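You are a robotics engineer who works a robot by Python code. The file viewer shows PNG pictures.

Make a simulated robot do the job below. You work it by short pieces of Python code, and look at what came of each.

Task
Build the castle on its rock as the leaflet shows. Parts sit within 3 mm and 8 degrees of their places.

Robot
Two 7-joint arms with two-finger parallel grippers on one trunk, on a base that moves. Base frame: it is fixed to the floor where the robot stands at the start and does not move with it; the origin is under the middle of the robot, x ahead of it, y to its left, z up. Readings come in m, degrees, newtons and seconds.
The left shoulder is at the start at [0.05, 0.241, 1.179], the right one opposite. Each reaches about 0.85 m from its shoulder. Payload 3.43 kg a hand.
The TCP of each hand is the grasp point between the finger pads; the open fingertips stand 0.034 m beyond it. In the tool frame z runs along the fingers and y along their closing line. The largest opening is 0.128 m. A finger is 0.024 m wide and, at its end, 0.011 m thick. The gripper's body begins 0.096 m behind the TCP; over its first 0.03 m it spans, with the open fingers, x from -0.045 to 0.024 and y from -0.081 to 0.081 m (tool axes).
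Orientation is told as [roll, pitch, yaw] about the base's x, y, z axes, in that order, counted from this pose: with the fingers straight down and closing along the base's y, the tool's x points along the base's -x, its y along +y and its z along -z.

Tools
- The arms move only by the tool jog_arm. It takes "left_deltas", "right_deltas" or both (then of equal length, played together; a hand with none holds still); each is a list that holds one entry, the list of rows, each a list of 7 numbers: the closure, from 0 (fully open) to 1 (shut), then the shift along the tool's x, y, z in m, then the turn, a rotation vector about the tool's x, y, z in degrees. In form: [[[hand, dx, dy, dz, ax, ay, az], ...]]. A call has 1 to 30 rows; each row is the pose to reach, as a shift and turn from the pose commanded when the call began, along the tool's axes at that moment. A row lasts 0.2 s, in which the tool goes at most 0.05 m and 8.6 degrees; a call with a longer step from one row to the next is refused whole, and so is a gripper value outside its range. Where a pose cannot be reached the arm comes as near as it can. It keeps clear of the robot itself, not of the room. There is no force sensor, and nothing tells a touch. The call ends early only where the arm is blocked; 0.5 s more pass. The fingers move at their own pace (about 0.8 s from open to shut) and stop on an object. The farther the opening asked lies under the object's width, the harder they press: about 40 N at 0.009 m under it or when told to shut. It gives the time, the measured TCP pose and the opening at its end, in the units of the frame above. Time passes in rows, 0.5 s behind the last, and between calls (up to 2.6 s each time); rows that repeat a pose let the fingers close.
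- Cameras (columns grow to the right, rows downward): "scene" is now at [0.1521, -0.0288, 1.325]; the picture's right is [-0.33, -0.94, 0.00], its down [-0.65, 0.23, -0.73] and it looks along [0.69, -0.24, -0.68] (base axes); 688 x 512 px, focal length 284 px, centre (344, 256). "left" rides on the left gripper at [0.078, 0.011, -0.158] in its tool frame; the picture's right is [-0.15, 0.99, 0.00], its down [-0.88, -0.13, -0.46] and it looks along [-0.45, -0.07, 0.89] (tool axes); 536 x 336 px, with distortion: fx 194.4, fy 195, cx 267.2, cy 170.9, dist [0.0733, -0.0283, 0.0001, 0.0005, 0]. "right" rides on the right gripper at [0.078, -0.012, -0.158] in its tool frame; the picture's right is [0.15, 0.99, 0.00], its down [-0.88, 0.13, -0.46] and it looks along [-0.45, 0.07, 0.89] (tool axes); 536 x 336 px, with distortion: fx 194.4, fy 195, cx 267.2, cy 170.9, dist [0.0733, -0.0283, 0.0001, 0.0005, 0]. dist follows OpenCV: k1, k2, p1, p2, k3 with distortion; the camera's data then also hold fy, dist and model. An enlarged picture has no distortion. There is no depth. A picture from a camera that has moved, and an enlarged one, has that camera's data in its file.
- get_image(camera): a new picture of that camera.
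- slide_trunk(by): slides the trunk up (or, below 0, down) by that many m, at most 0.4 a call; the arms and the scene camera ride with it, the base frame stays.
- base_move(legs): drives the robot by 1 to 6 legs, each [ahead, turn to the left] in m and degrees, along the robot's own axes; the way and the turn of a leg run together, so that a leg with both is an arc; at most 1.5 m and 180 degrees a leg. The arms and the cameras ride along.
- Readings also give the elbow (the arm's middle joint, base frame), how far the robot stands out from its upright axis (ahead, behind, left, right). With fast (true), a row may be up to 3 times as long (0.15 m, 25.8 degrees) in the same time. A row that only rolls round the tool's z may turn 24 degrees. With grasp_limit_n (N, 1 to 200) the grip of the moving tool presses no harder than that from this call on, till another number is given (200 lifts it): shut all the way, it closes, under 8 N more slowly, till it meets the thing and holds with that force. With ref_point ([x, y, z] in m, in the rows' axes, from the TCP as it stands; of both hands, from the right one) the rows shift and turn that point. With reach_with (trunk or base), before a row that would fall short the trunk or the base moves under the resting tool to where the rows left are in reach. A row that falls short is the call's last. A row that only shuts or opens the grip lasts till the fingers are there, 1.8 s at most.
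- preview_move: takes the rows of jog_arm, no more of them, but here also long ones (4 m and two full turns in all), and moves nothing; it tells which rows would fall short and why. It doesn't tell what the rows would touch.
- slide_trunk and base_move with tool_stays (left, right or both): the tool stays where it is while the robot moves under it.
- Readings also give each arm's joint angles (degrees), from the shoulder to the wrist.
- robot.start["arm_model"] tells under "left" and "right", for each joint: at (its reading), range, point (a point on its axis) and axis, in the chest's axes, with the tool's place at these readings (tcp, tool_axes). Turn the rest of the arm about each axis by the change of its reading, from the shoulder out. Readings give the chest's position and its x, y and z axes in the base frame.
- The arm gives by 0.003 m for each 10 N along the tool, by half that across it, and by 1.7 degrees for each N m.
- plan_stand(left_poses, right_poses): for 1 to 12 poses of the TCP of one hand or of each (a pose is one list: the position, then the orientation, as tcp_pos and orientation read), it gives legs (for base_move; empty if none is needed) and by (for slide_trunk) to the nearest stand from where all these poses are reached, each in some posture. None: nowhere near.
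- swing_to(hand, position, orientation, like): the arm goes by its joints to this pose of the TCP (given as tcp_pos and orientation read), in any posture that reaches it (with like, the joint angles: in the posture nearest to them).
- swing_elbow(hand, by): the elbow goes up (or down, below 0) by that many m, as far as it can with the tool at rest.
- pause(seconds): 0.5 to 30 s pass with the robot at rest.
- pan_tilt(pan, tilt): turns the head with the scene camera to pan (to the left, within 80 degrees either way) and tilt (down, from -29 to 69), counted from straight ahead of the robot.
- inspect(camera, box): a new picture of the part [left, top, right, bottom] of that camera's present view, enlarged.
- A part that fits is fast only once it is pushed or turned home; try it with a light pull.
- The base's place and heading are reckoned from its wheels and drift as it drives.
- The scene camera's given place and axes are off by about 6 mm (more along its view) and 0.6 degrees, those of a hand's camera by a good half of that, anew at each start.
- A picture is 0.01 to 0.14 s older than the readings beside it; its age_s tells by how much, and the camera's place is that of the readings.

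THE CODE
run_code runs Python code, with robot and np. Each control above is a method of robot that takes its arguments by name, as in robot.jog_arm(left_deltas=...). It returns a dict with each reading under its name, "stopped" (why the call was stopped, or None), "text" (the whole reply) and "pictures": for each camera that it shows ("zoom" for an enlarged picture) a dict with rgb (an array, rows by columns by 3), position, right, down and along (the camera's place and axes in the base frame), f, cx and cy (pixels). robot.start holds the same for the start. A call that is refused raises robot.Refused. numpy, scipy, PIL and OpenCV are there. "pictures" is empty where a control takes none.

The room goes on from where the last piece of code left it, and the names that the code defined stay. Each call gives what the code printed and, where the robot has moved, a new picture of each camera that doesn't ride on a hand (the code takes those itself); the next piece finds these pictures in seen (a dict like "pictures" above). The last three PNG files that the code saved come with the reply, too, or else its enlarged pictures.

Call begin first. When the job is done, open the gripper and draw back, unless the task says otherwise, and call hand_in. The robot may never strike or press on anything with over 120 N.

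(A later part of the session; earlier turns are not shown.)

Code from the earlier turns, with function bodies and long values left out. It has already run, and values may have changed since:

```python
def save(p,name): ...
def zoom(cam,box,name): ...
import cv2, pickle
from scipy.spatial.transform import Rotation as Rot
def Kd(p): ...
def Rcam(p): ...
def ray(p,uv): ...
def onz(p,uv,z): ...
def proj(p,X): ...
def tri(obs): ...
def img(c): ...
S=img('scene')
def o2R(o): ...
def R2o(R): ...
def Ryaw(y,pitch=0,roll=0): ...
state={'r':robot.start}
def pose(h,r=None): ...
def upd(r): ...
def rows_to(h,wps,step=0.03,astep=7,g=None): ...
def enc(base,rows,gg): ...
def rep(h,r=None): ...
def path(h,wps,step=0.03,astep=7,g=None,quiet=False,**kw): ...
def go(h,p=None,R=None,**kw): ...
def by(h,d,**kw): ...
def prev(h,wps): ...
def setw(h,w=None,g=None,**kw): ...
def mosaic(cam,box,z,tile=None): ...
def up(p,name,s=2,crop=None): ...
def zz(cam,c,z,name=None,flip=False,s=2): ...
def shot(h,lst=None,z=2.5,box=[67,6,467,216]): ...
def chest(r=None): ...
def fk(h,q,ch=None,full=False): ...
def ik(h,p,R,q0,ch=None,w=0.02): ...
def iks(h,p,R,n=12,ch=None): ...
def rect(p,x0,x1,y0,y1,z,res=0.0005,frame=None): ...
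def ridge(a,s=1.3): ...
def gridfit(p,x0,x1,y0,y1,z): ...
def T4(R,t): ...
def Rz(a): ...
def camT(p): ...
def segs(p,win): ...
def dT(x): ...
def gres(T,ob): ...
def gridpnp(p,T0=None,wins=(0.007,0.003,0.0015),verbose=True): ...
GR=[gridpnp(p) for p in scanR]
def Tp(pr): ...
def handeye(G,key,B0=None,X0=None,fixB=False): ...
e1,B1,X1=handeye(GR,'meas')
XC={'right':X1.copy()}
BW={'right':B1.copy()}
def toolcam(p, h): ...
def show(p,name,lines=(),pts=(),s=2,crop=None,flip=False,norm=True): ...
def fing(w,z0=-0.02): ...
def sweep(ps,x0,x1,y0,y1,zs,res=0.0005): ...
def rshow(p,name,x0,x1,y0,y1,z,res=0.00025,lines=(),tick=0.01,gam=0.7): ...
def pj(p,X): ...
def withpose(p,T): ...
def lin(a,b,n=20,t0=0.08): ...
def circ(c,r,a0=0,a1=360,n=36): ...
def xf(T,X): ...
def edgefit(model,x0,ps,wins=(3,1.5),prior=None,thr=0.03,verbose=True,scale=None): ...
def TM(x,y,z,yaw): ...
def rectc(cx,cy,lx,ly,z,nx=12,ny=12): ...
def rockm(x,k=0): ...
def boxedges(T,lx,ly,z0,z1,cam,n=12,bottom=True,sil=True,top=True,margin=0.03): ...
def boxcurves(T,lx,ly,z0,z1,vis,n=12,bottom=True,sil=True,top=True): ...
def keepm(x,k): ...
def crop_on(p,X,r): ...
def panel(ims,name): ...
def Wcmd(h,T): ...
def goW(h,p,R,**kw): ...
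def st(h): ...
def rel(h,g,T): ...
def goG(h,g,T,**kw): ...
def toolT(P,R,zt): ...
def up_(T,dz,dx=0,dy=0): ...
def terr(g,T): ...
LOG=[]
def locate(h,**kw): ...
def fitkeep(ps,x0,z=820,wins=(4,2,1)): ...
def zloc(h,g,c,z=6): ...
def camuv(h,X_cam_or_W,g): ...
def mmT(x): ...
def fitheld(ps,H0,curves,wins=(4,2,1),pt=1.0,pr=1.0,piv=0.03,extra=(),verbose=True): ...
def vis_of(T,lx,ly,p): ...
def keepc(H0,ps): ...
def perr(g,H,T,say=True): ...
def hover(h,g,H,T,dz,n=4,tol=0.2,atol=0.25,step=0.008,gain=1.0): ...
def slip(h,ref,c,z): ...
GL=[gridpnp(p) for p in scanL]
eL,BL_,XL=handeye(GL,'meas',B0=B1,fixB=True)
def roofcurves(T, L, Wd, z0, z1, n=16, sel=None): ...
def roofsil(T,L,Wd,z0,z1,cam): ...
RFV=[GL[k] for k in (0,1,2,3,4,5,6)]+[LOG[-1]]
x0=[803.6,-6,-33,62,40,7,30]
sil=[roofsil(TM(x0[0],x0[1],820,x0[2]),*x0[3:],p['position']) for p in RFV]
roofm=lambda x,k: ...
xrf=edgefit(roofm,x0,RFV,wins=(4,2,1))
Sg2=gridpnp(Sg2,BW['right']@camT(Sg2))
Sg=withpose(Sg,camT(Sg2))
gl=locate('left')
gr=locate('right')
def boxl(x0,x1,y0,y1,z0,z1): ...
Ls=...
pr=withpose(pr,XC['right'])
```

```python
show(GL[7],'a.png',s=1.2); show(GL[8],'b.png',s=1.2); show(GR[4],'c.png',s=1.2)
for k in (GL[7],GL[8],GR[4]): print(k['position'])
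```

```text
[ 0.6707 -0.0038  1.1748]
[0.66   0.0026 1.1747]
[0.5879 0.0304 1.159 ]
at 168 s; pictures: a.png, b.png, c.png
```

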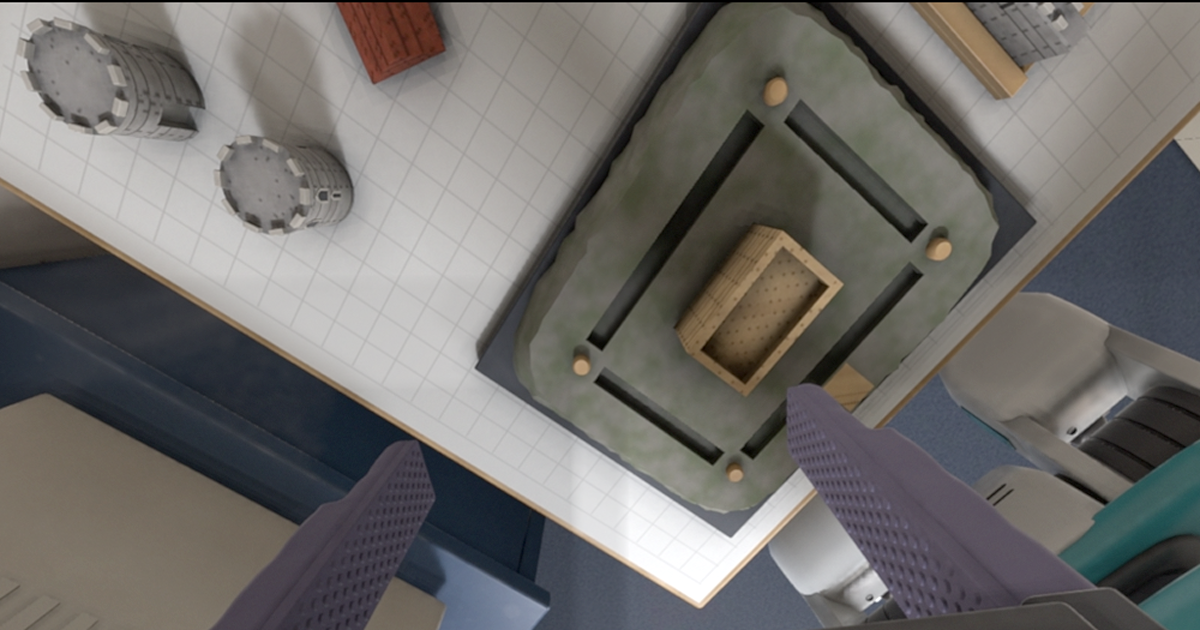

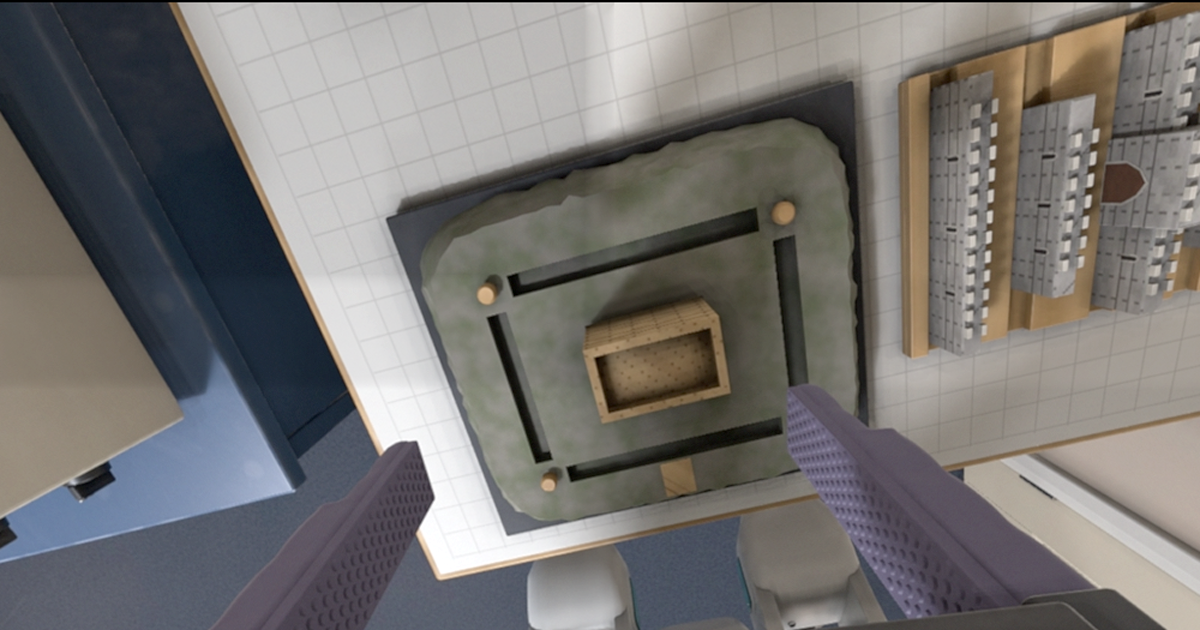

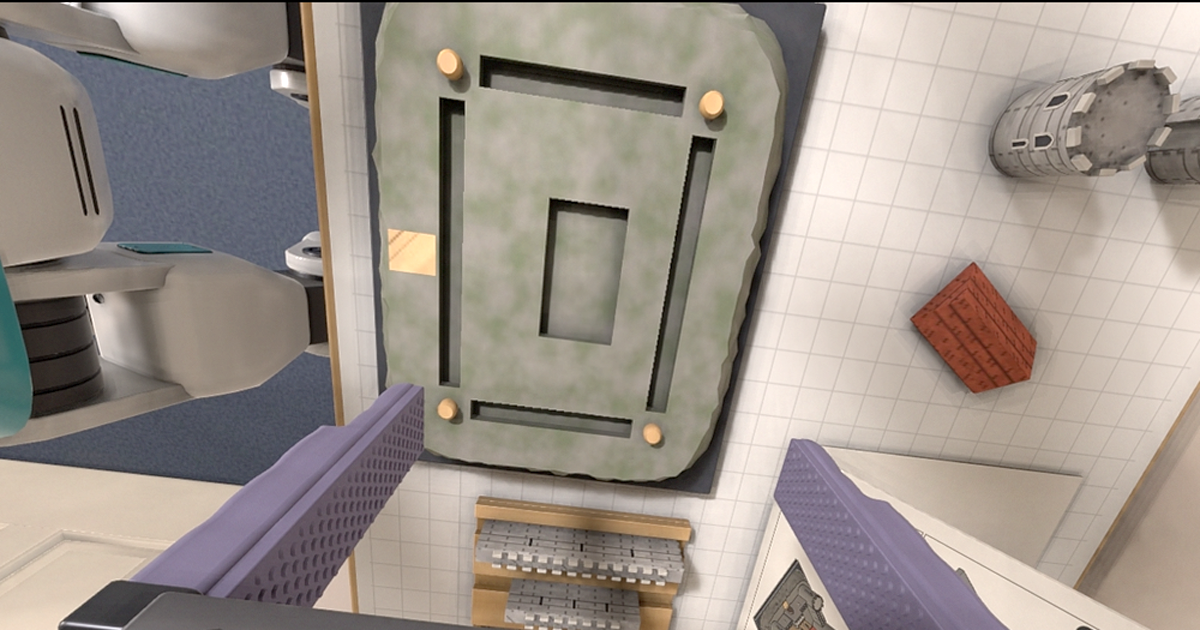

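```python
s=1.2
print('waist slot end',tri([(GR[4],(88/s,215/s)),(GL[7],(1006/s,484/s))]))
print('waist front rays'); 
for z in (0.9,0.8,0.7,0.6): print(z,onz(GR[4],(113/s,200/s),z),onz(GR[4],(28/s,390/s),z))
for z in (0.5,0.4,0.3,0.2): print('leg',z,onz(GR[4],(265/s,330/s),z),onz(GR[4],(185/s,330/s),z),onz(GL[7],(1050/s,297/s),z))
print('wheel',onz(GR[4],(305/s,250/s),0.1))
print('leaflet BL',tri([(GL[2],(170,247)),(Sg,(652/1.6,847/1.6)),(GR[4],(803/s,452/s))][:2]))
print('leaflet TL',tri([(S,(261,125)),(Sg,(594/1.6,367/1.6))]))
```

```text
waist slot end (array([ 0.2303, -0.0341,  0.6992]), array([0.0019, 0.0019]))
waist front rays
0.9 [0.3968 0.0002 0.9   ] [ 0.34   -0.0865  0.9   ]
0.8 [ 0.323  -0.0114  0.8   ] [ 0.2443 -0.1316  0.8   ]
0.7 [ 0.2492 -0.0231  0.7   ] [ 0.1486 -0.1768  0.7   ]
0.6 [ 0.1754 -0.0347  0.6   ] [ 0.0529 -0.2219  0.6   ]
leg 0.5 [ 0.2383 -0.1566  0.5   ] [ 0.1504 -0.1694  0.5   ] [ 0.208  -0.2149  0.5   ]
leg 0.4 [ 0.1853 -0.185   0.4   ] [ 0.0841 -0.1998  0.4   ] [ 0.1394 -0.2462  0.4   ]
leg 0.3 [ 0.1323 -0.2133  0.3   ] [ 0.0177 -0.2301  0.3   ] [ 0.0708 -0.2775  0.3   ]
leg 0.2 [ 0.0792 -0.2417  0.2   ] [-0.0487 -0.2604  0.2   ] [ 0.0022 -0.3088  0.2   ]
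wheel [ 0.1081 -0.1247  0.1   ]
leaflet BL (array([ 0.7247, -0.0896,  0.823 ]), array([0.0004, 0.0004]))
leaflet TL (array([ 0.7818, -0.0717,  1.1238]), array([0.0027, 0.0027]))
at 168 s; pictures: none, as the robot has not moved
```

```python
goW('left',(0.62,0.08,1.03),Ryaw(56.6))
r=upd(robot.base_move(legs=[[0.055,0]])); upd(robot.pause(seconds=1)); print(state['r']['text'])
cmd={h:pose(h) for h in ('left','right')}
def rebase():
    Bs=[]
    for h in ('left','right'):
        g=locate(h,wins=(0.008,0.003,0.0015)); Bs.append(g['tool']@np.linalg.inv(Tp(g['meas']))); 
    c=np.array([0.65,-0.1,1.0]); yaw=np.mean([np.degrees(np.arctan2(B[1,0],B[0,0])) for B in Bs])
    t=np.mean([g['tool'][:3,3]-Rz(yaw)@g['meas'][0] for g in LOG[-2:]],axis=0); t[2]=B1[2,3]+(B1[2,:2]@c[:2])
    B=T4(Rz(yaw),t); print('yaw',yaw,'shift at c',(xf(B,c)-c)*1000)
    for h in BW: BW[h]=B.copy()
rebase()
```

```text
left t=168.9 pos=[0.6188 0.0789 1.0307] ori=[-0.2, 0.0, 56.5] w=0.1281 err_mm=[ 0.6  0.2 -1.4] aerr=[-0.1 -0.2 -0. ] stop=None
clock: 172.7
left_tcp_pos: [0.6402, 0.0777, 1.0316]
left_orientation: [0.0, 0.0, 56.3]
left_width: 0.1281
left_joint angles: [117.7, 25.6, -107.8, 102.4, -66.5, 80.3, -52.4]
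left_elbow: [0.5259, 0.3555, 1.3112]
right_tcp_pos: [0.6206, -0.2797, 1.0514]
right_orientation: [0.0, 0.1, -45.3]
right_width: 0.0558
right_joint angles: [120.3, 59.2, -106.7, 112.5, -72.3, 93.3, -83.7]
right_elbow: [0.4139, -0.5002, 1.2622]
trunk travel left (down, up): [-0.352, 0.049]
robot x, y, heading: [0.2172, -0.0033, -0.6]
stands out: [0.497, 0.28, 0.421, 0.565]
chest position: [0.2176, -0.0017, 1.1808]
chest axes: [[1.0, -0.0091, 0.0], [0.0091, 1.0, 0.0], [0.0, 0.0, 1.0]]
head pan, tilt: [-10.0, 48.0]
n=279 inl=276 rms=0.046 shift=[ 0.3  1.2 -0.3] rot=[-0.12  0.04  0.  ] sd=[0.04 0.05 0.02]
tool W [ 642.1705   79.9113 1029.0285] [-0.0224  0.1119 56.3652]
n=382 inl=381 rms=0.041 shift=[-0.9 -0.4  0.3] rot=[-0.08 -0.03  0.08] sd=[0.02 0.04 0.01]
tool W [ 622.0255 -278.8941 1049.6303] [ -0.0331   0.0284 -45.1613]
yaw 0.10195575950006269 shift at c [ 1.6962  1.5435 -2.1128]
at 174 s; pictures: scene, 464_zoom.png, 465_zoom.png, 466_zoom.png
```

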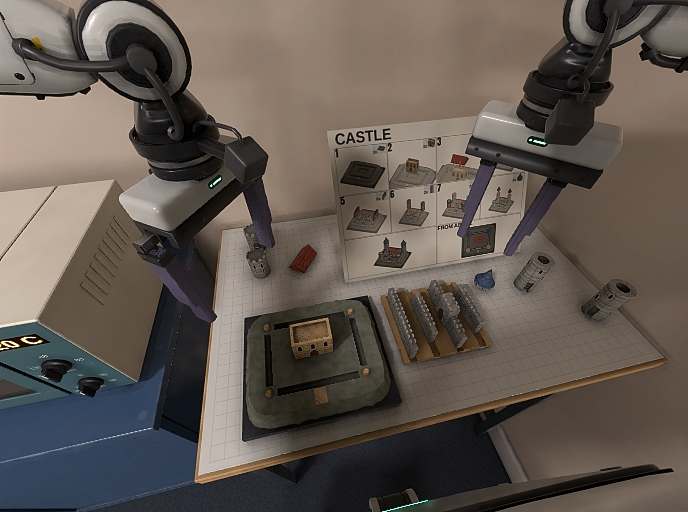

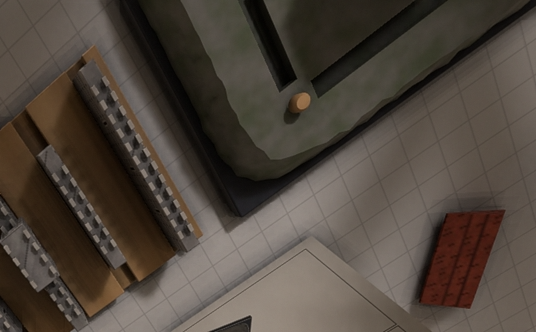

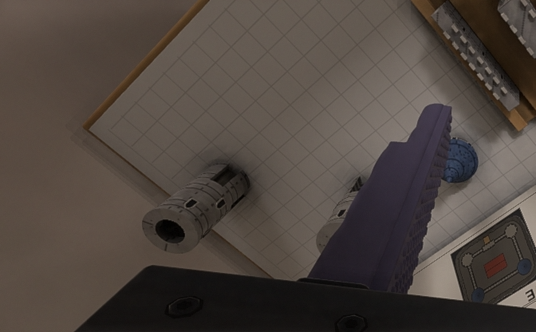

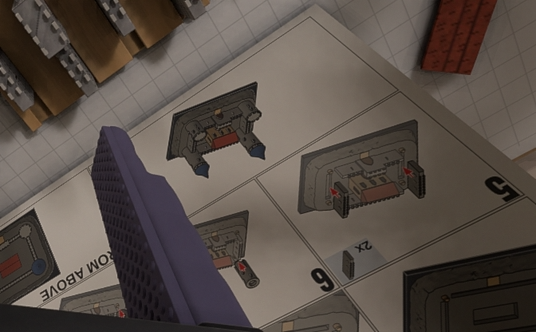

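```python
print(r['stopped']); print(r['text'])
```

```text
stopped in leg 1: the robot was blocked (the scanner: something stands in the base's way); the commanded pose is now the measured one
clock: 171.7
left_tcp_pos: [0.6402, 0.0777, 1.0316]
left_orientation: [0.0, 0.0, 56.3]
left_width: 0.1281
left_joint angles: [117.7, 25.6, -107.8, 102.4, -66.5, 80.3, -52.4]
left_elbow: [0.5259, 0.3555, 1.3112]
right_tcp_pos: [0.6206, -0.2798, 1.0514]
right_orientation: [0.0, 0.1, -45.3]
right_width: 0.0558
right_joint angles: [120.3, 59.2, -106.7, 112.5, -72.3, 93.3, -83.7]
right_elbow: [0.4139, -0.5002, 1.2622]
trunk travel left (down, up): [-0.352, 0.049]
robot x, y, heading: [0.2172, -0.0033, -0.6]
stands out: [0.497, 0.28, 0.421, 0.565]
chest position: [0.2176, -0.0017, 1.1808]
chest axes: [[1.0, -0.0091, 0.0], [0.0091, 1.0, 0.0], [0.0, 0.0, 1.0]]
head pan, tilt: [-10.0, 48.0]
stopped in leg 1: the robot was blocked (the scanner: something stands in the base's way); the commanded pose is now the measured one
at 174 s; pictures: none, as the robot has not moved
```

```python
def fitroof(ps,x0,z=820,wins=(4,2,1)):
    sil=[roofsil(TM(x0[0],x0[1],z,x0[2]),64,40,7,29.1,p['position']) for p in ps]
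    m=lambda x,k: roofcurves(TM(x[0],x[1],z,x[2]),64,40,7,29.1,sel=sil[k])
    return edgefit(m,x0,ps,wins=wins),m
setw('left',0.088)
Tg=toolT([xrf[0]/1000,xrf[1]/1000,0.8283],Ryaw(90+xrf[2]),0.034)
prev('left',[Wcmd('left',up_(Tg,0.09)),Wcmd('left',Tg)])
goW('left',up_(Tg,0.10,-0.03,0.02)[:3,3],Tg[:3,:3]); goW('left',up_(Tg,0.04)[:3,3],Tg[:3,:3],step=0.015); st('left')
g=locate('left'); terr(g,up_(Tg,0.04)); xr2,m=fitroof([g],xrf[:3]); show(g,'a.png',m(xr2,0),s=1.3)
```

```text
left t=174.7 pos=[0.6402 0.0777 1.0316] ori=[0.0, 0.0, 56.3] w=0.0879 err_mm=[0. 0. 0.] aerr=[0. 0. 0.] stop=None
every row is in reach
left t=176.4 pos=[0.7724 0.0126 0.9638] ori=[0.3, 0.1, 56.3] w=0.0879 err_mm=[ 0.2  1.1 -0.6] aerr=[ 0.1  0.3 -0.2] stop=None
left t=177.8 pos=[ 0.8032 -0.0089  0.9027] ori=[-0.1, 0.1, 56.4] w=0.0879 err_mm=[ 1.1 -0.3 -1.7] aerr=[-0.1 -0.  -0.1] stop=None
q [92.5, -6.8, -110.1, 38.2, -72.0, 79.7, -80.3] elbow [0.5758, 0.1807, 1.1861] out [0.653, 0.28, 0.297, 0.565]
n=158 inl=156 rms=0.024 shift=[-0.5 -0.   0.8] rot=[ 0.03  0.19 -0.15] sd=[0.01 0.03 0.01]
tool W [803.9205  -6.7621 901.3635] [-0.0219  0.0833 56.3568]
tool err mm [ 0.27  0.01 -0.94] deg [-0.08  0.03 -0.28]
n 96 of 96 inl 86 med 0.3 x [803.84  -6.83 -33.33] sd [0.04 0.04 0.13]
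at 178 s; pictures: scene, a.png
```

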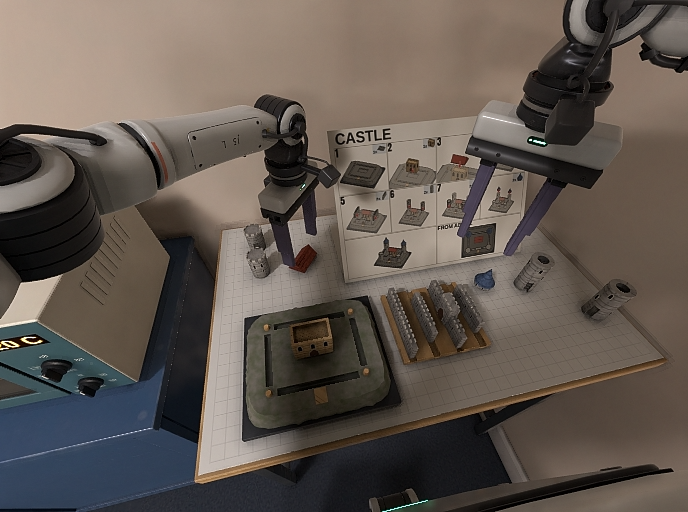

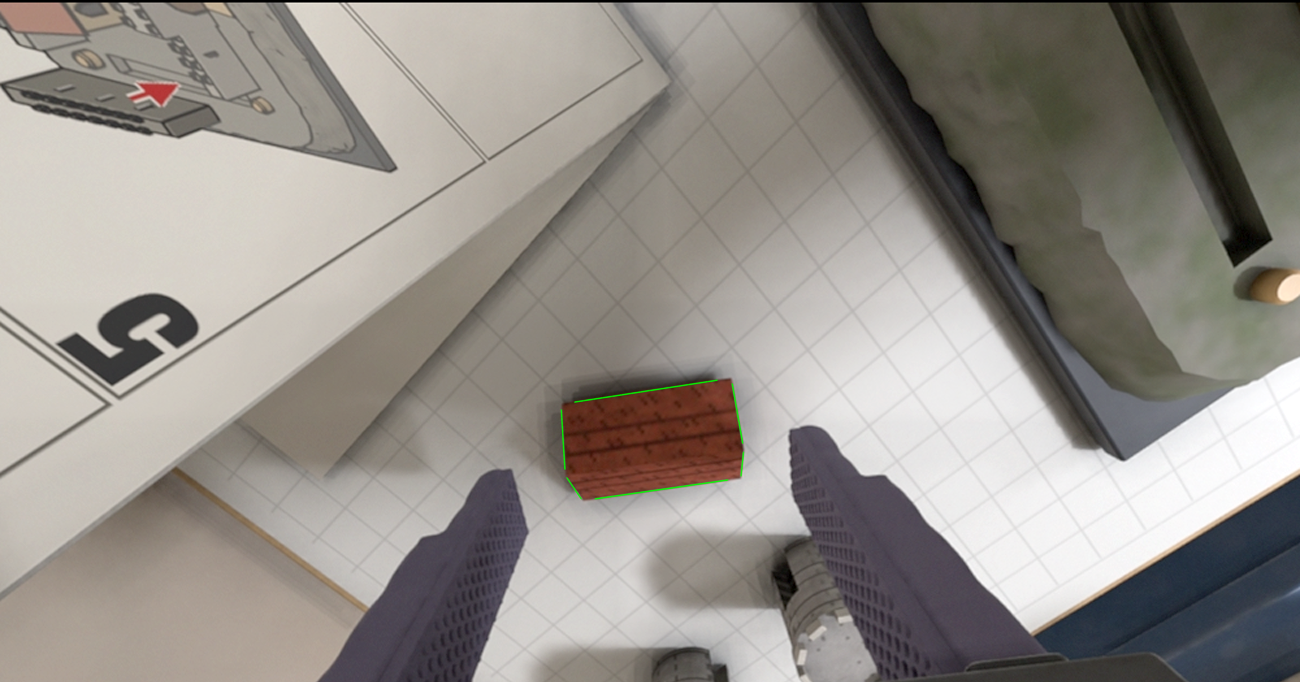

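```python
goG('left',g,Tg,step=0.01)
g=locate('left'); terr(g,Tg); xr2,m=fitroof([g],xr2)
assert np.abs(xr2[:2]-xrf[:2]).max()<1.5
setw('left',g=1.0,grasp_limit_n=15)
g=locate('left')
cR=camuv('left',[xr2[0]/1000,xr2[1]/1000,0.835],g)
pz=zloc('left',g,cR,5); xr3,m=fitroof([pz],xr2,wins=(6,3,1.5)); show(pz,'a.png',m(xr3,0),s=2.5)
HR=np.linalg.inv(g['tool'])@TM(xr3[0],xr3[1],820,xr3[2]); print(HR[:3,3]*1000,R2o(HR[:3,:3].T))
by('left',(0,0,0.03),step=0.01)
p1=toolcam(zz('left',cR,5),'left')
def roofc(H0,ps):
    sil=[roofsil(H0,64,40,7,29.1,p['position']) for p in ps]
    return lambda T,k,e: roofcurves(T,64,40,7,29.1,sel=sil[k],n=24)
H1,x,m=fitheld([p1],HR,roofc(HR,[p1]),pt=0.3,pr=0.3,piv=0.015); show(p1,'b.png',roofc(HR,[p1])(HR,0,[]),s=2.5)
```

```text
left t=179.5 pos=[ 0.8033 -0.008   0.8653] ori=[0.1, 0.1, 56.8] w=0.0879 err_mm=[ 1.4  0.5 -0. ] aerr=[-0.1  0.2 -0. ] stop=None
n=131 inl=131 rms=0.024 shift=[-0.9  0.1 -0.1] rot=[-0.07 -0.06 -0.03] sd=[0.01 0.03 0.01]
tool W [804.132   -6.2072 863.0573] [ 0.0179  0.1243 56.87  ]
tool err mm [0.48 0.57 0.76] deg [-0.09  0.08  0.24]
n 96 of 96 inl 89 med 0.33 x [803.75  -6.74 -33.06] sd [0.04 0.05 0.14]
left t=182.7 pos=[ 0.8033 -0.0079  0.8654] ori=[0.1, 0.1, 56.8] w=0.0634 err_mm=[1.4 0.6 0.1] aerr=[-0.1  0.2 -0. ] stop=None
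n=141 inl=141 rms=0.025 shift=[-0.9  0.1 -0.1] rot=[-0.06 -0.06 -0.03] sd=[0.01 0.03 0.01]
tool W [804.1807  -6.1524 863.1752] [ 0.0134  0.1195 56.872 ]
n 79 of 96 inl 67 med 0.3 x [803.96  -6.57 -33.49] sd [0.02 0.03 0.09]
[ 0.3776 -0.0561 43.1761] [ 0.0134  0.1195 90.3667]
left t=184.3 pos=[ 0.8019 -0.0095  0.8955] ori=[0.0, 0.1, 56.8] w=0.0634 err_mm=[ 0.  -1.   0.2] aerr=[-0.2  0.1 -0. ] stop=None
n 145 of 144 inl 117 med 0.28 x [-0.02 -0.32 -0.05  1.15 -0.24  0.  ] sd [0.02 0.04 0.09 0.13 0.12 0.06]
at 184 s; pictures: scene, a.png, b.png
```

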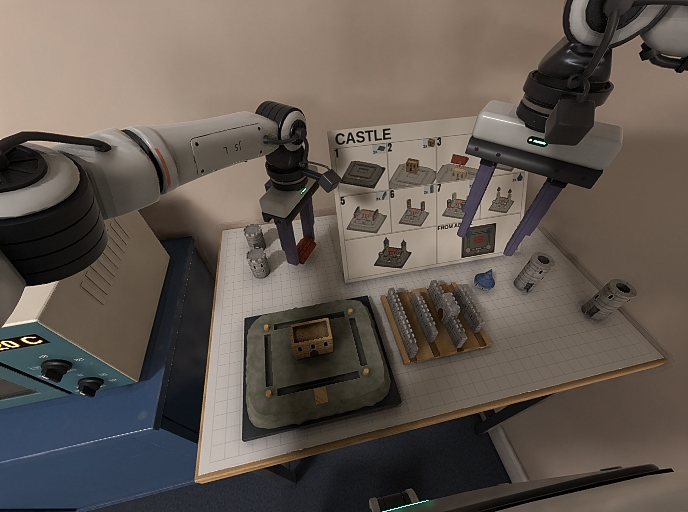

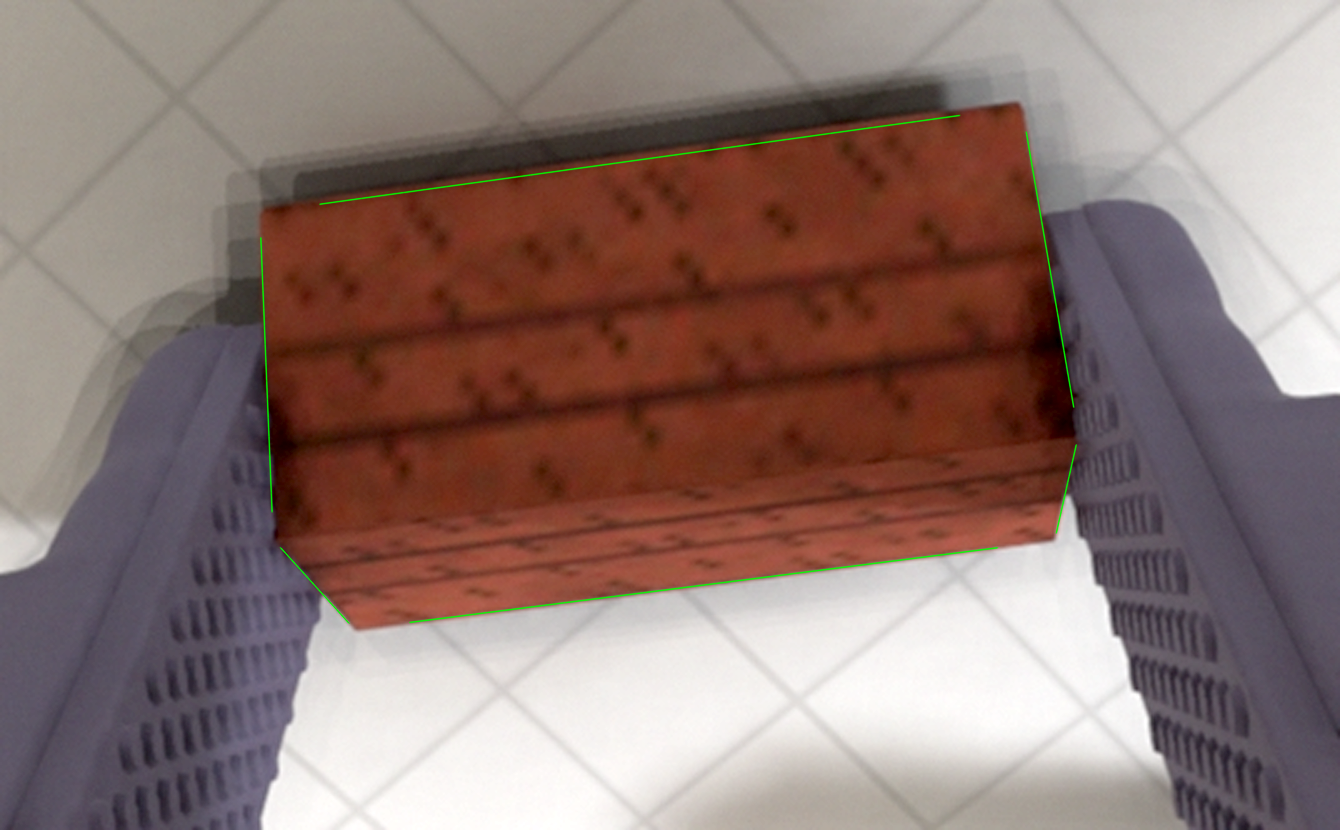

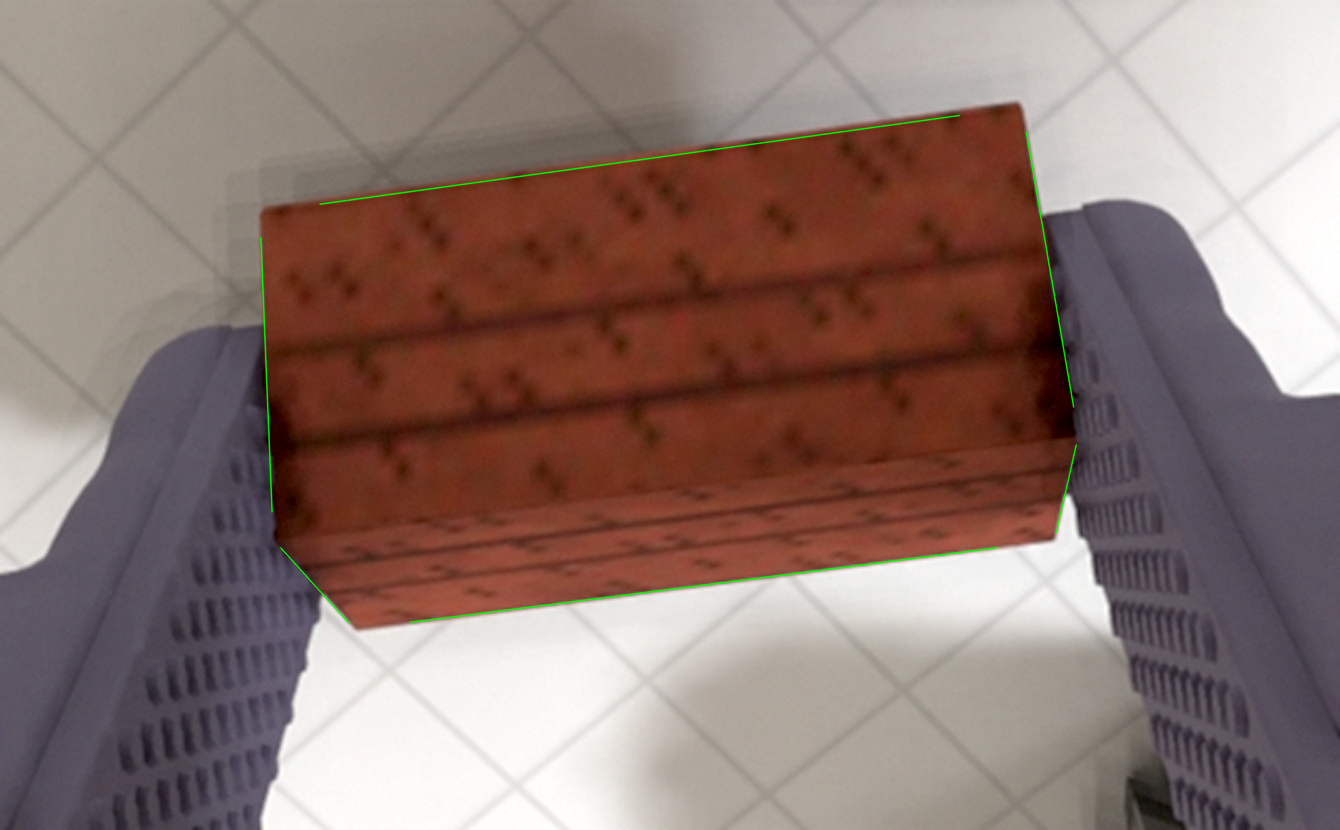

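```python
HR=HR@mmT([0,-0.15,0,0,0,0.2])
Troof=TM(583.15,-5.25,910,1.15-90)
Tt=Troof@np.linalg.inv(HR); print(Tt[:3,3],R2o(Tt[:3,:3]))
p0_,R0_=cmd['left']
path('left',[(p0_+[-0.01,0.005,0.05],R0_),(np.array([0.72,0.02,1.0]),R0_),Wcmd('left',up_(Tt,0.045))])
goW('left',up_(Tt,0.02)[:3,3],Tt[:3,:3],step=0.01); st('left')
g=locate('left'); perr(g,HR,Troof)
def hover(h,g,H,T,dz,n=4,tol=0.35,atol=0.35,step=0.006):
    Tt=up_(T,dz)@np.linalg.inv(H); est=[]
    for i in range(n):
        est.append(rel(h,g,Tt)); 
        p=np.mean([e[0] for e in est],0); R=Rot.from_matrix([e[1] for e in est]).mean().as_matrix()
        go(h,p,R,step=step,quiet=True)
        g=locate(h,verbose=False); e,a=perr(g,H,T)
        if np.abs(e[:2]).max()<tol and abs(a[2])<atol and abs(e[2]-dz*1000)<0.8 and np.abs(a[:2]).max()<0.5: break
    return g
g=hover('left',g,HR,Troof,0.002)
pz=zloc('left',g,cR,4.5); show(pz,'a.png',roofc(HR,[p1])(g['tool']@HR,0,[])+[xf(TM(583.15,-5.25,852,1.15),L/1000) for L in boxl(-18,18,-31,31,8,58)],s=2.5)
zz('scene',(312,335),6,'b.png',s=1.5)
```

```text
[ 0.5838 -0.0052  0.9532] [0.0134 0.1195 1.3167]
left t=187.5 pos=[ 0.5825 -0.0056  0.9993] ori=[0.2, 0.4, 1.2] w=0.0634 err_mm=[ 0.3  1.  -1. ] aerr=[ 0.2  0.3 -0. ] stop=None
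left t=188.5 pos=[ 0.5815 -0.007   0.9754] ori=[0.2, 0.5, 1.3] w=0.0634 err_mm=[-0.7 -0.4  0.1] aerr=[0.2 0.4 0.1] stop=None
q [108.2, 12.8, -103.0, 105.7, -74.4, 77.3, -89.1] elbow [0.5611, 0.2855, 1.2727] out [0.468, 0.28, 0.345, 0.565]
n=196 inl=192 rms=0.053 shift=[ 1.   0.6 -1.1] rot=[-0.09  0.09  0.07] sd=[0.04 0.04 0.01]
tool W [583.8648  -4.9368 972.2366] [0.1146 0.4877 1.4718]
part err mm [-0.32 -0.17 19.07] deg [-0.37  0.1   0.15]
part err mm [-0.4   0.27  2.  ] deg [ 0.14  0.   -0.36]
part err mm [-0.42  0.34  2.63] deg [ 0.13 -0.   -0.02]
part err mm [0.59 0.1  2.4 ] deg [ 0.12  0.   -0.02]
part err mm [-0.5   0.35  2.21] deg [ 0.13  0.   -0.01]
at 194 s; pictures: scene, a.png, b.png
```

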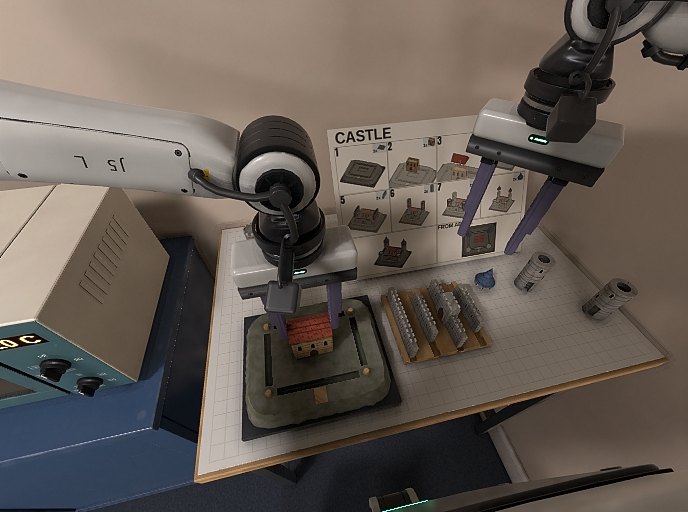

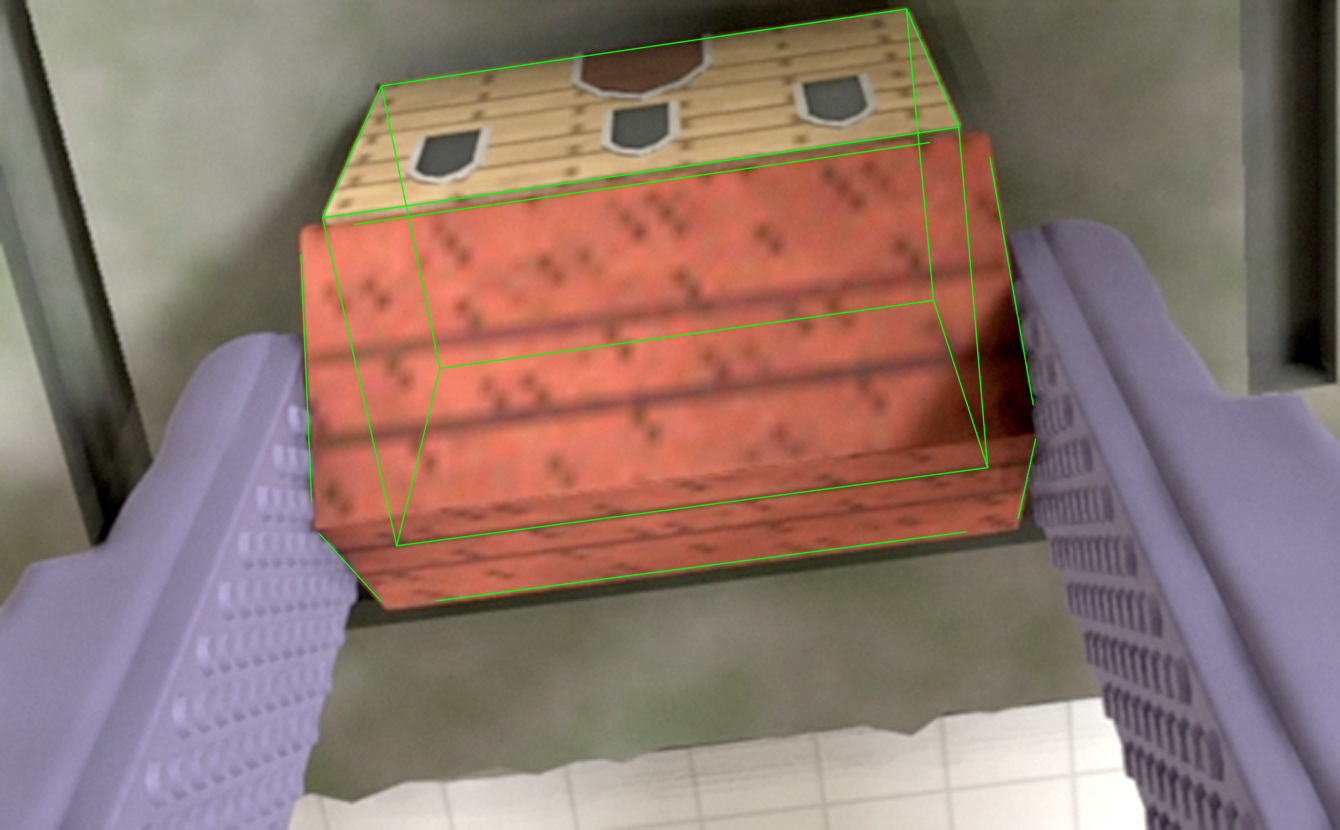

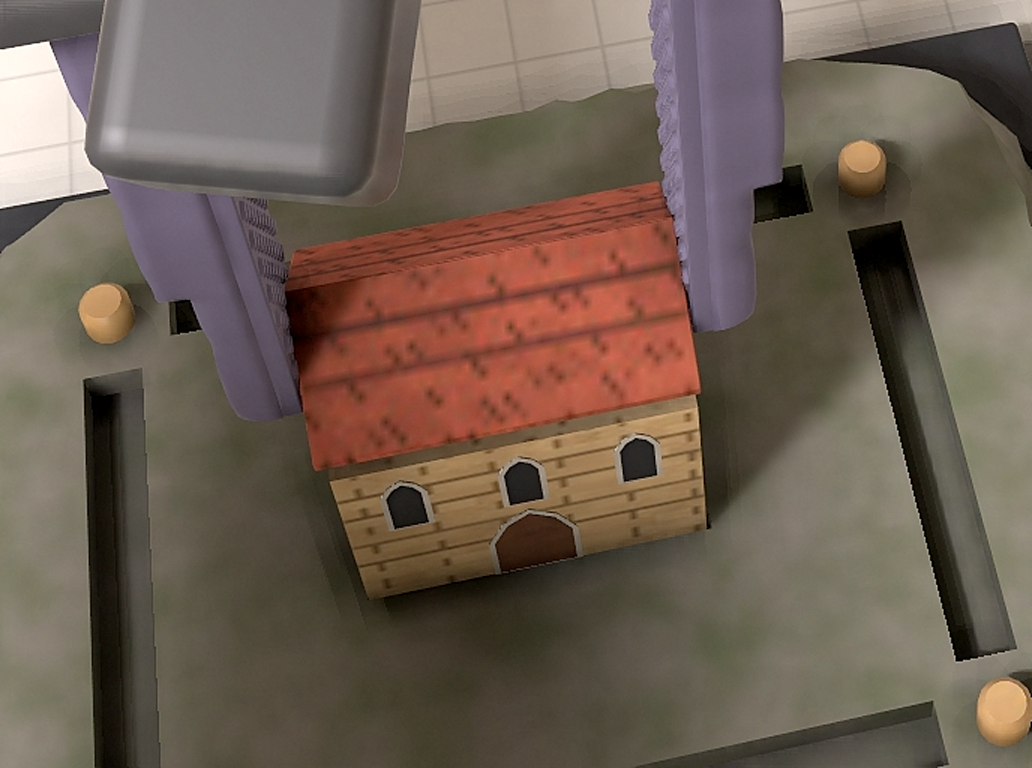

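```python
def slip(ref,cur,pts,er=6):
    u=pj(ref,np.vstack(pts)); mask=np.zeros(ref['rgb'].shape[:2],np.uint8); cv2.fillConvexPoly(mask,cv2.convexHull(u.astype(np.int32)),255)
    mask=cv2.erode(mask,np.ones((er,er),np.uint8))
    def pre(p):
        g=np.log(p['rgb'].astype(np.float32).mean(2)+8); return cv2.GaussianBlur(g,(0,0),1.0)-cv2.GaussianBlur(g,(0,0),4)
    W=np.eye(2,3,dtype=np.float32)
    try: cc,W=cv2.findTransformECC(pre(cur),pre(ref),W,cv2.MOTION_AFFINE,(3,60,1e-6),mask,1)
    except Exception as ex: print('slip: no match'); return 99
    d=u@W[:,:2].T+W[:,2]-u; mm=0.2/ref['f']*1000
    print(f'slip: cc {cc:.2f} mean {np.round(-d.mean(0)*mm,2)} max {np.linalg.norm(d,axis=1).max()*mm:.2f} mm'); return np.linalg.norm(d,axis=1).max()*mm
def lower(h,g,H,T,dz,ref,c,z,pts,gain=0.5):
    e,a=perr(g,H,T,False); d=T[:3,:3]@np.array([-e[0]*gain,-e[1]*gain,dz*1000-e[2]])/1000
    by(h,d,step=0.002,quiet=True)
    g=locate(h,verbose=False); perr(g,H,T); s=slip(ref,zz(h,c,z),pts); return g,s
ptsR=roofc(HR,[p1])(HR,0,[])
g,s=lower('left',g,HR,Troof,-0.002,p1,cR,5,ptsR)
if s<0.5: g,s=lower('left',g,HR,Troof,-0.0055,p1,cR,5,ptsR)
zz('scene',(312,335),6,'b.png',s=1.5)
```

```text
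part err mm [ 0.75  0.11 -2.5 ] deg [ 0.13  0.07 -0.04]
slip: cc 0.64 mean [-0.02  0.03] max 0.33 mm
part err mm [ 0.28  0.57 -5.75] deg [ 0.07 -0.24 -0.03]
slip: cc 0.51 mean [-0.03  0.07] max 0.39 mm
at 197 s; pictures: scene, b.png
```

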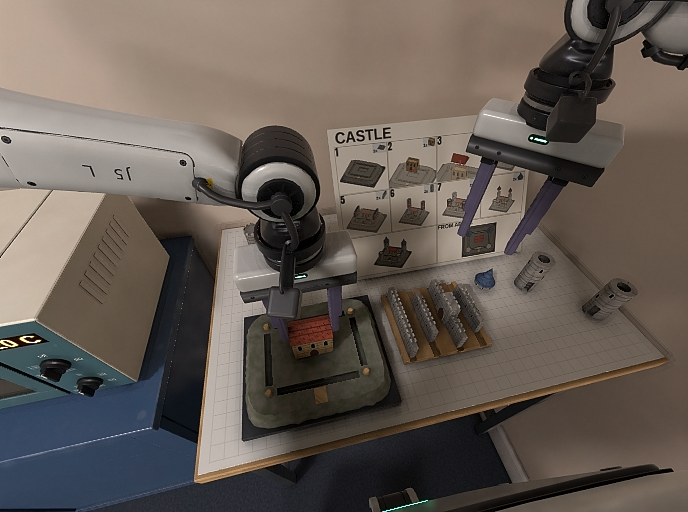

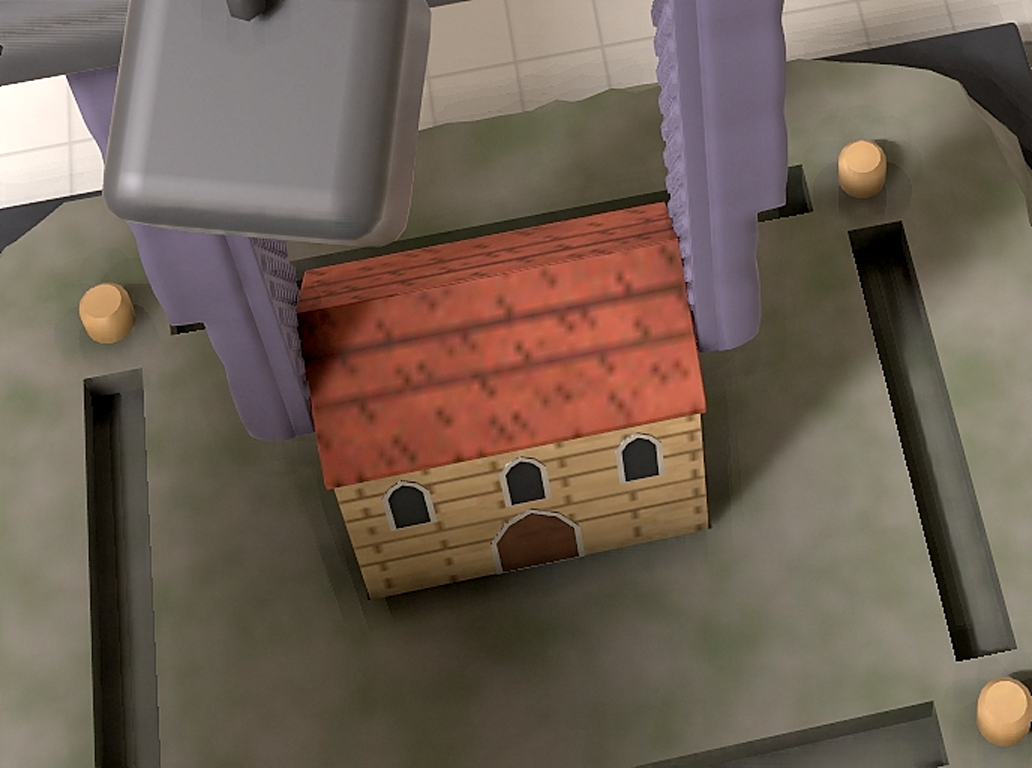

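```python
by('left',(0,0,-0.0015),quiet=True); g=locate('left',verbose=False); perr(g,HR,Troof); slip(p1,zz('left',cR,5),ptsR)
setw('left',0.086)
by('left',(0,0,0.06),step=0.015)
g=locate('left',verbose=False)
sil=roofsil(TM(583.15,-5.25,904,-88.85),64,40,7,29.1,g['position'])
m=lambda x,k: roofcurves(TM(*x),64,40,7,29.1,sel=sil)
x=edgefit(m,[583.15,-5.25,904,-88.85],[g],wins=(2,1)); show(g,'a.png',m(x,0),s=1.3)
goW('left',(0.62,0.22,1.10),Ryaw(0))
```

```text
part err mm [-0.38  0.75 -5.95] deg [ 0.06 -0.13 -0.03]
slip: cc 0.49 mean [-0.03  0.07] max 0.40 mm
left t=198.4 pos=[ 0.5828 -0.0068  0.9485] ori=[0.0, 0.0, 1.3] w=0.0863 err_mm=[ 0.9  0.2 -0.7] aerr=[0.1 0.1 0. ] stop=None
left t=199.7 pos=[ 0.5813 -0.005   1.0081] ori=[-0.1, 0.0, 1.3] w=0.0863 err_mm=[-0.6  2.  -1.1] aerr=[-0.   0.1  0. ] stop=None
n 75 of 96 inl 73 med 0.13 x [583.3   -4.67 905.23 -88.85] sd [0.1  0.03 0.19 0.17]
left t=202.4 pos=[0.6201 0.2176 1.1027] ori=[-0.2, -0.2, 0.3] w=0.0863 err_mm=[ 1.2 -0.9  0.6] aerr=[-0.2 -0.2  0.4] stop=None
at 202 s; pictures: scene, a.png
```

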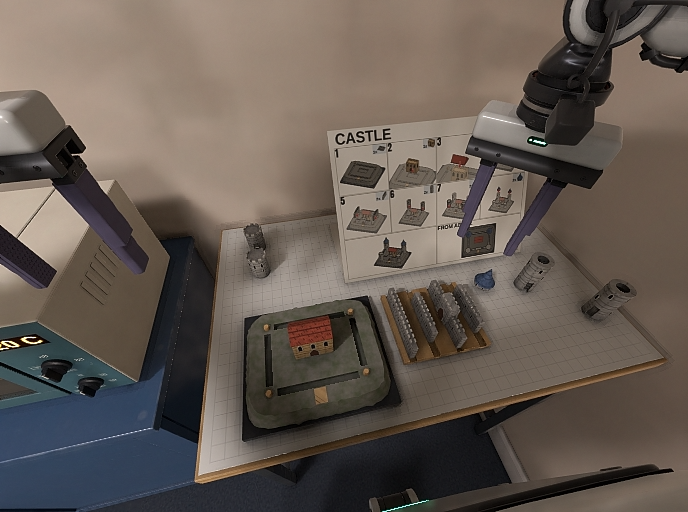

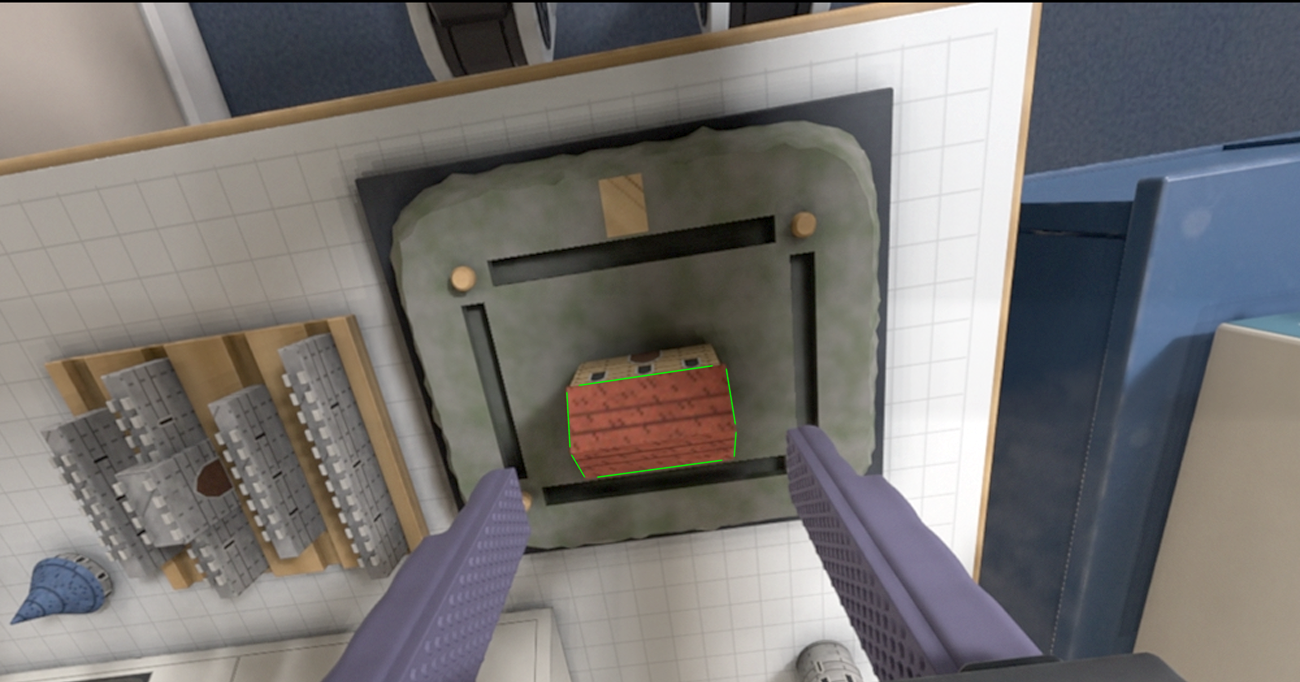

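```python
def wallcurves(T,L,t,ztop,zlow,cam_side,ends=(True,True),bare=9):
    """x along the wall; bare top ends + silhouettes of the vertical end edges"""
    cs=[]; a=L/2; b=t/2
    for s,on in zip((-1,1),ends):
        if not on: continue
        cs.append(lin((s*a,-b,ztop),(s*a,b,ztop),8,0.15))
        for q in (-1,1): cs.append(lin((s*a,q*b,ztop),(s*(a-bare),q*b,ztop),8,0.15))
    return [xf(T,c/1000) for c in cs]
WV=[GR[k] for k in (0,1,5,6,7,13,11)]
W0={'back':(604.2,-168.8,126),'s1':(604.7,-212.9,86),'gate':(605.6,-256.8,126),'s2':(606.2,-300.6,86)}
WX={}
for n,(cx,cy,L) in W0.items():
    m=lambda x,k: wallcurves(TM(x[0],x[1],0,x[2]),x[4],x[5],x[3],0,0)
    WX[n]=edgefit(m,[cx,cy,1,865,L,10],WV,wins=(2,1,1))
Ls=sum([wallcurves(TM(x[0],x[1],0,x[2]),x[4],x[5],x[3],0,0) for x in WX.values()],[])
show(GR[1],'a.png',Ls,crop=(130,90,560,430),s=3.5)
zz('scene',(435,325),5.5,'b.png',s=1.8)
print('rack groove floor',sweep([GR[k] for k in (0,5,6,7)],0.535,0.555,-0.2185,-0.2095,np.arange(0.818,0.835,0.00025),0.0002))
print('rack top',sweep([GR[k] for k in (0,5,6,7)],0.528,0.555,-0.245,-0.19,np.arange(0.818,0.835,0.00025),0.0002))
```

```text
n 298 of 336 inl 239 med 0.26 x [ 603.69 -168.68    1.01  865.85  125.76    9.32] sd [0.05 0.02 0.02 0.13 0.09 0.04]
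n 316 of 336 inl 294 med 0.24 x [ 604.6  -212.66    1.01  865.13   86.43    9.54] sd [0.04 0.02 0.03 0.1  0.08 0.04]
n 271 of 336 inl 234 med 0.21 x [ 605.47 -256.81    0.93  864.93  126.49    9.77] sd [0.03 0.03 0.02 0.12 0.07 0.05]
n 295 of 336 inl 278 med 0.17 x [ 606.13 -300.72    0.9   864.9    86.46    9.86] sd [0.03 0.04 0.03 0.1  0.07 0.04]
rack groove floor (np.float64(0.8272499999999989), np.float32(0.43936124))
rack top (np.float64(0.8329999999999983), np.float32(0.5987181))
at 202 s; pictures: a.png, b.png
```

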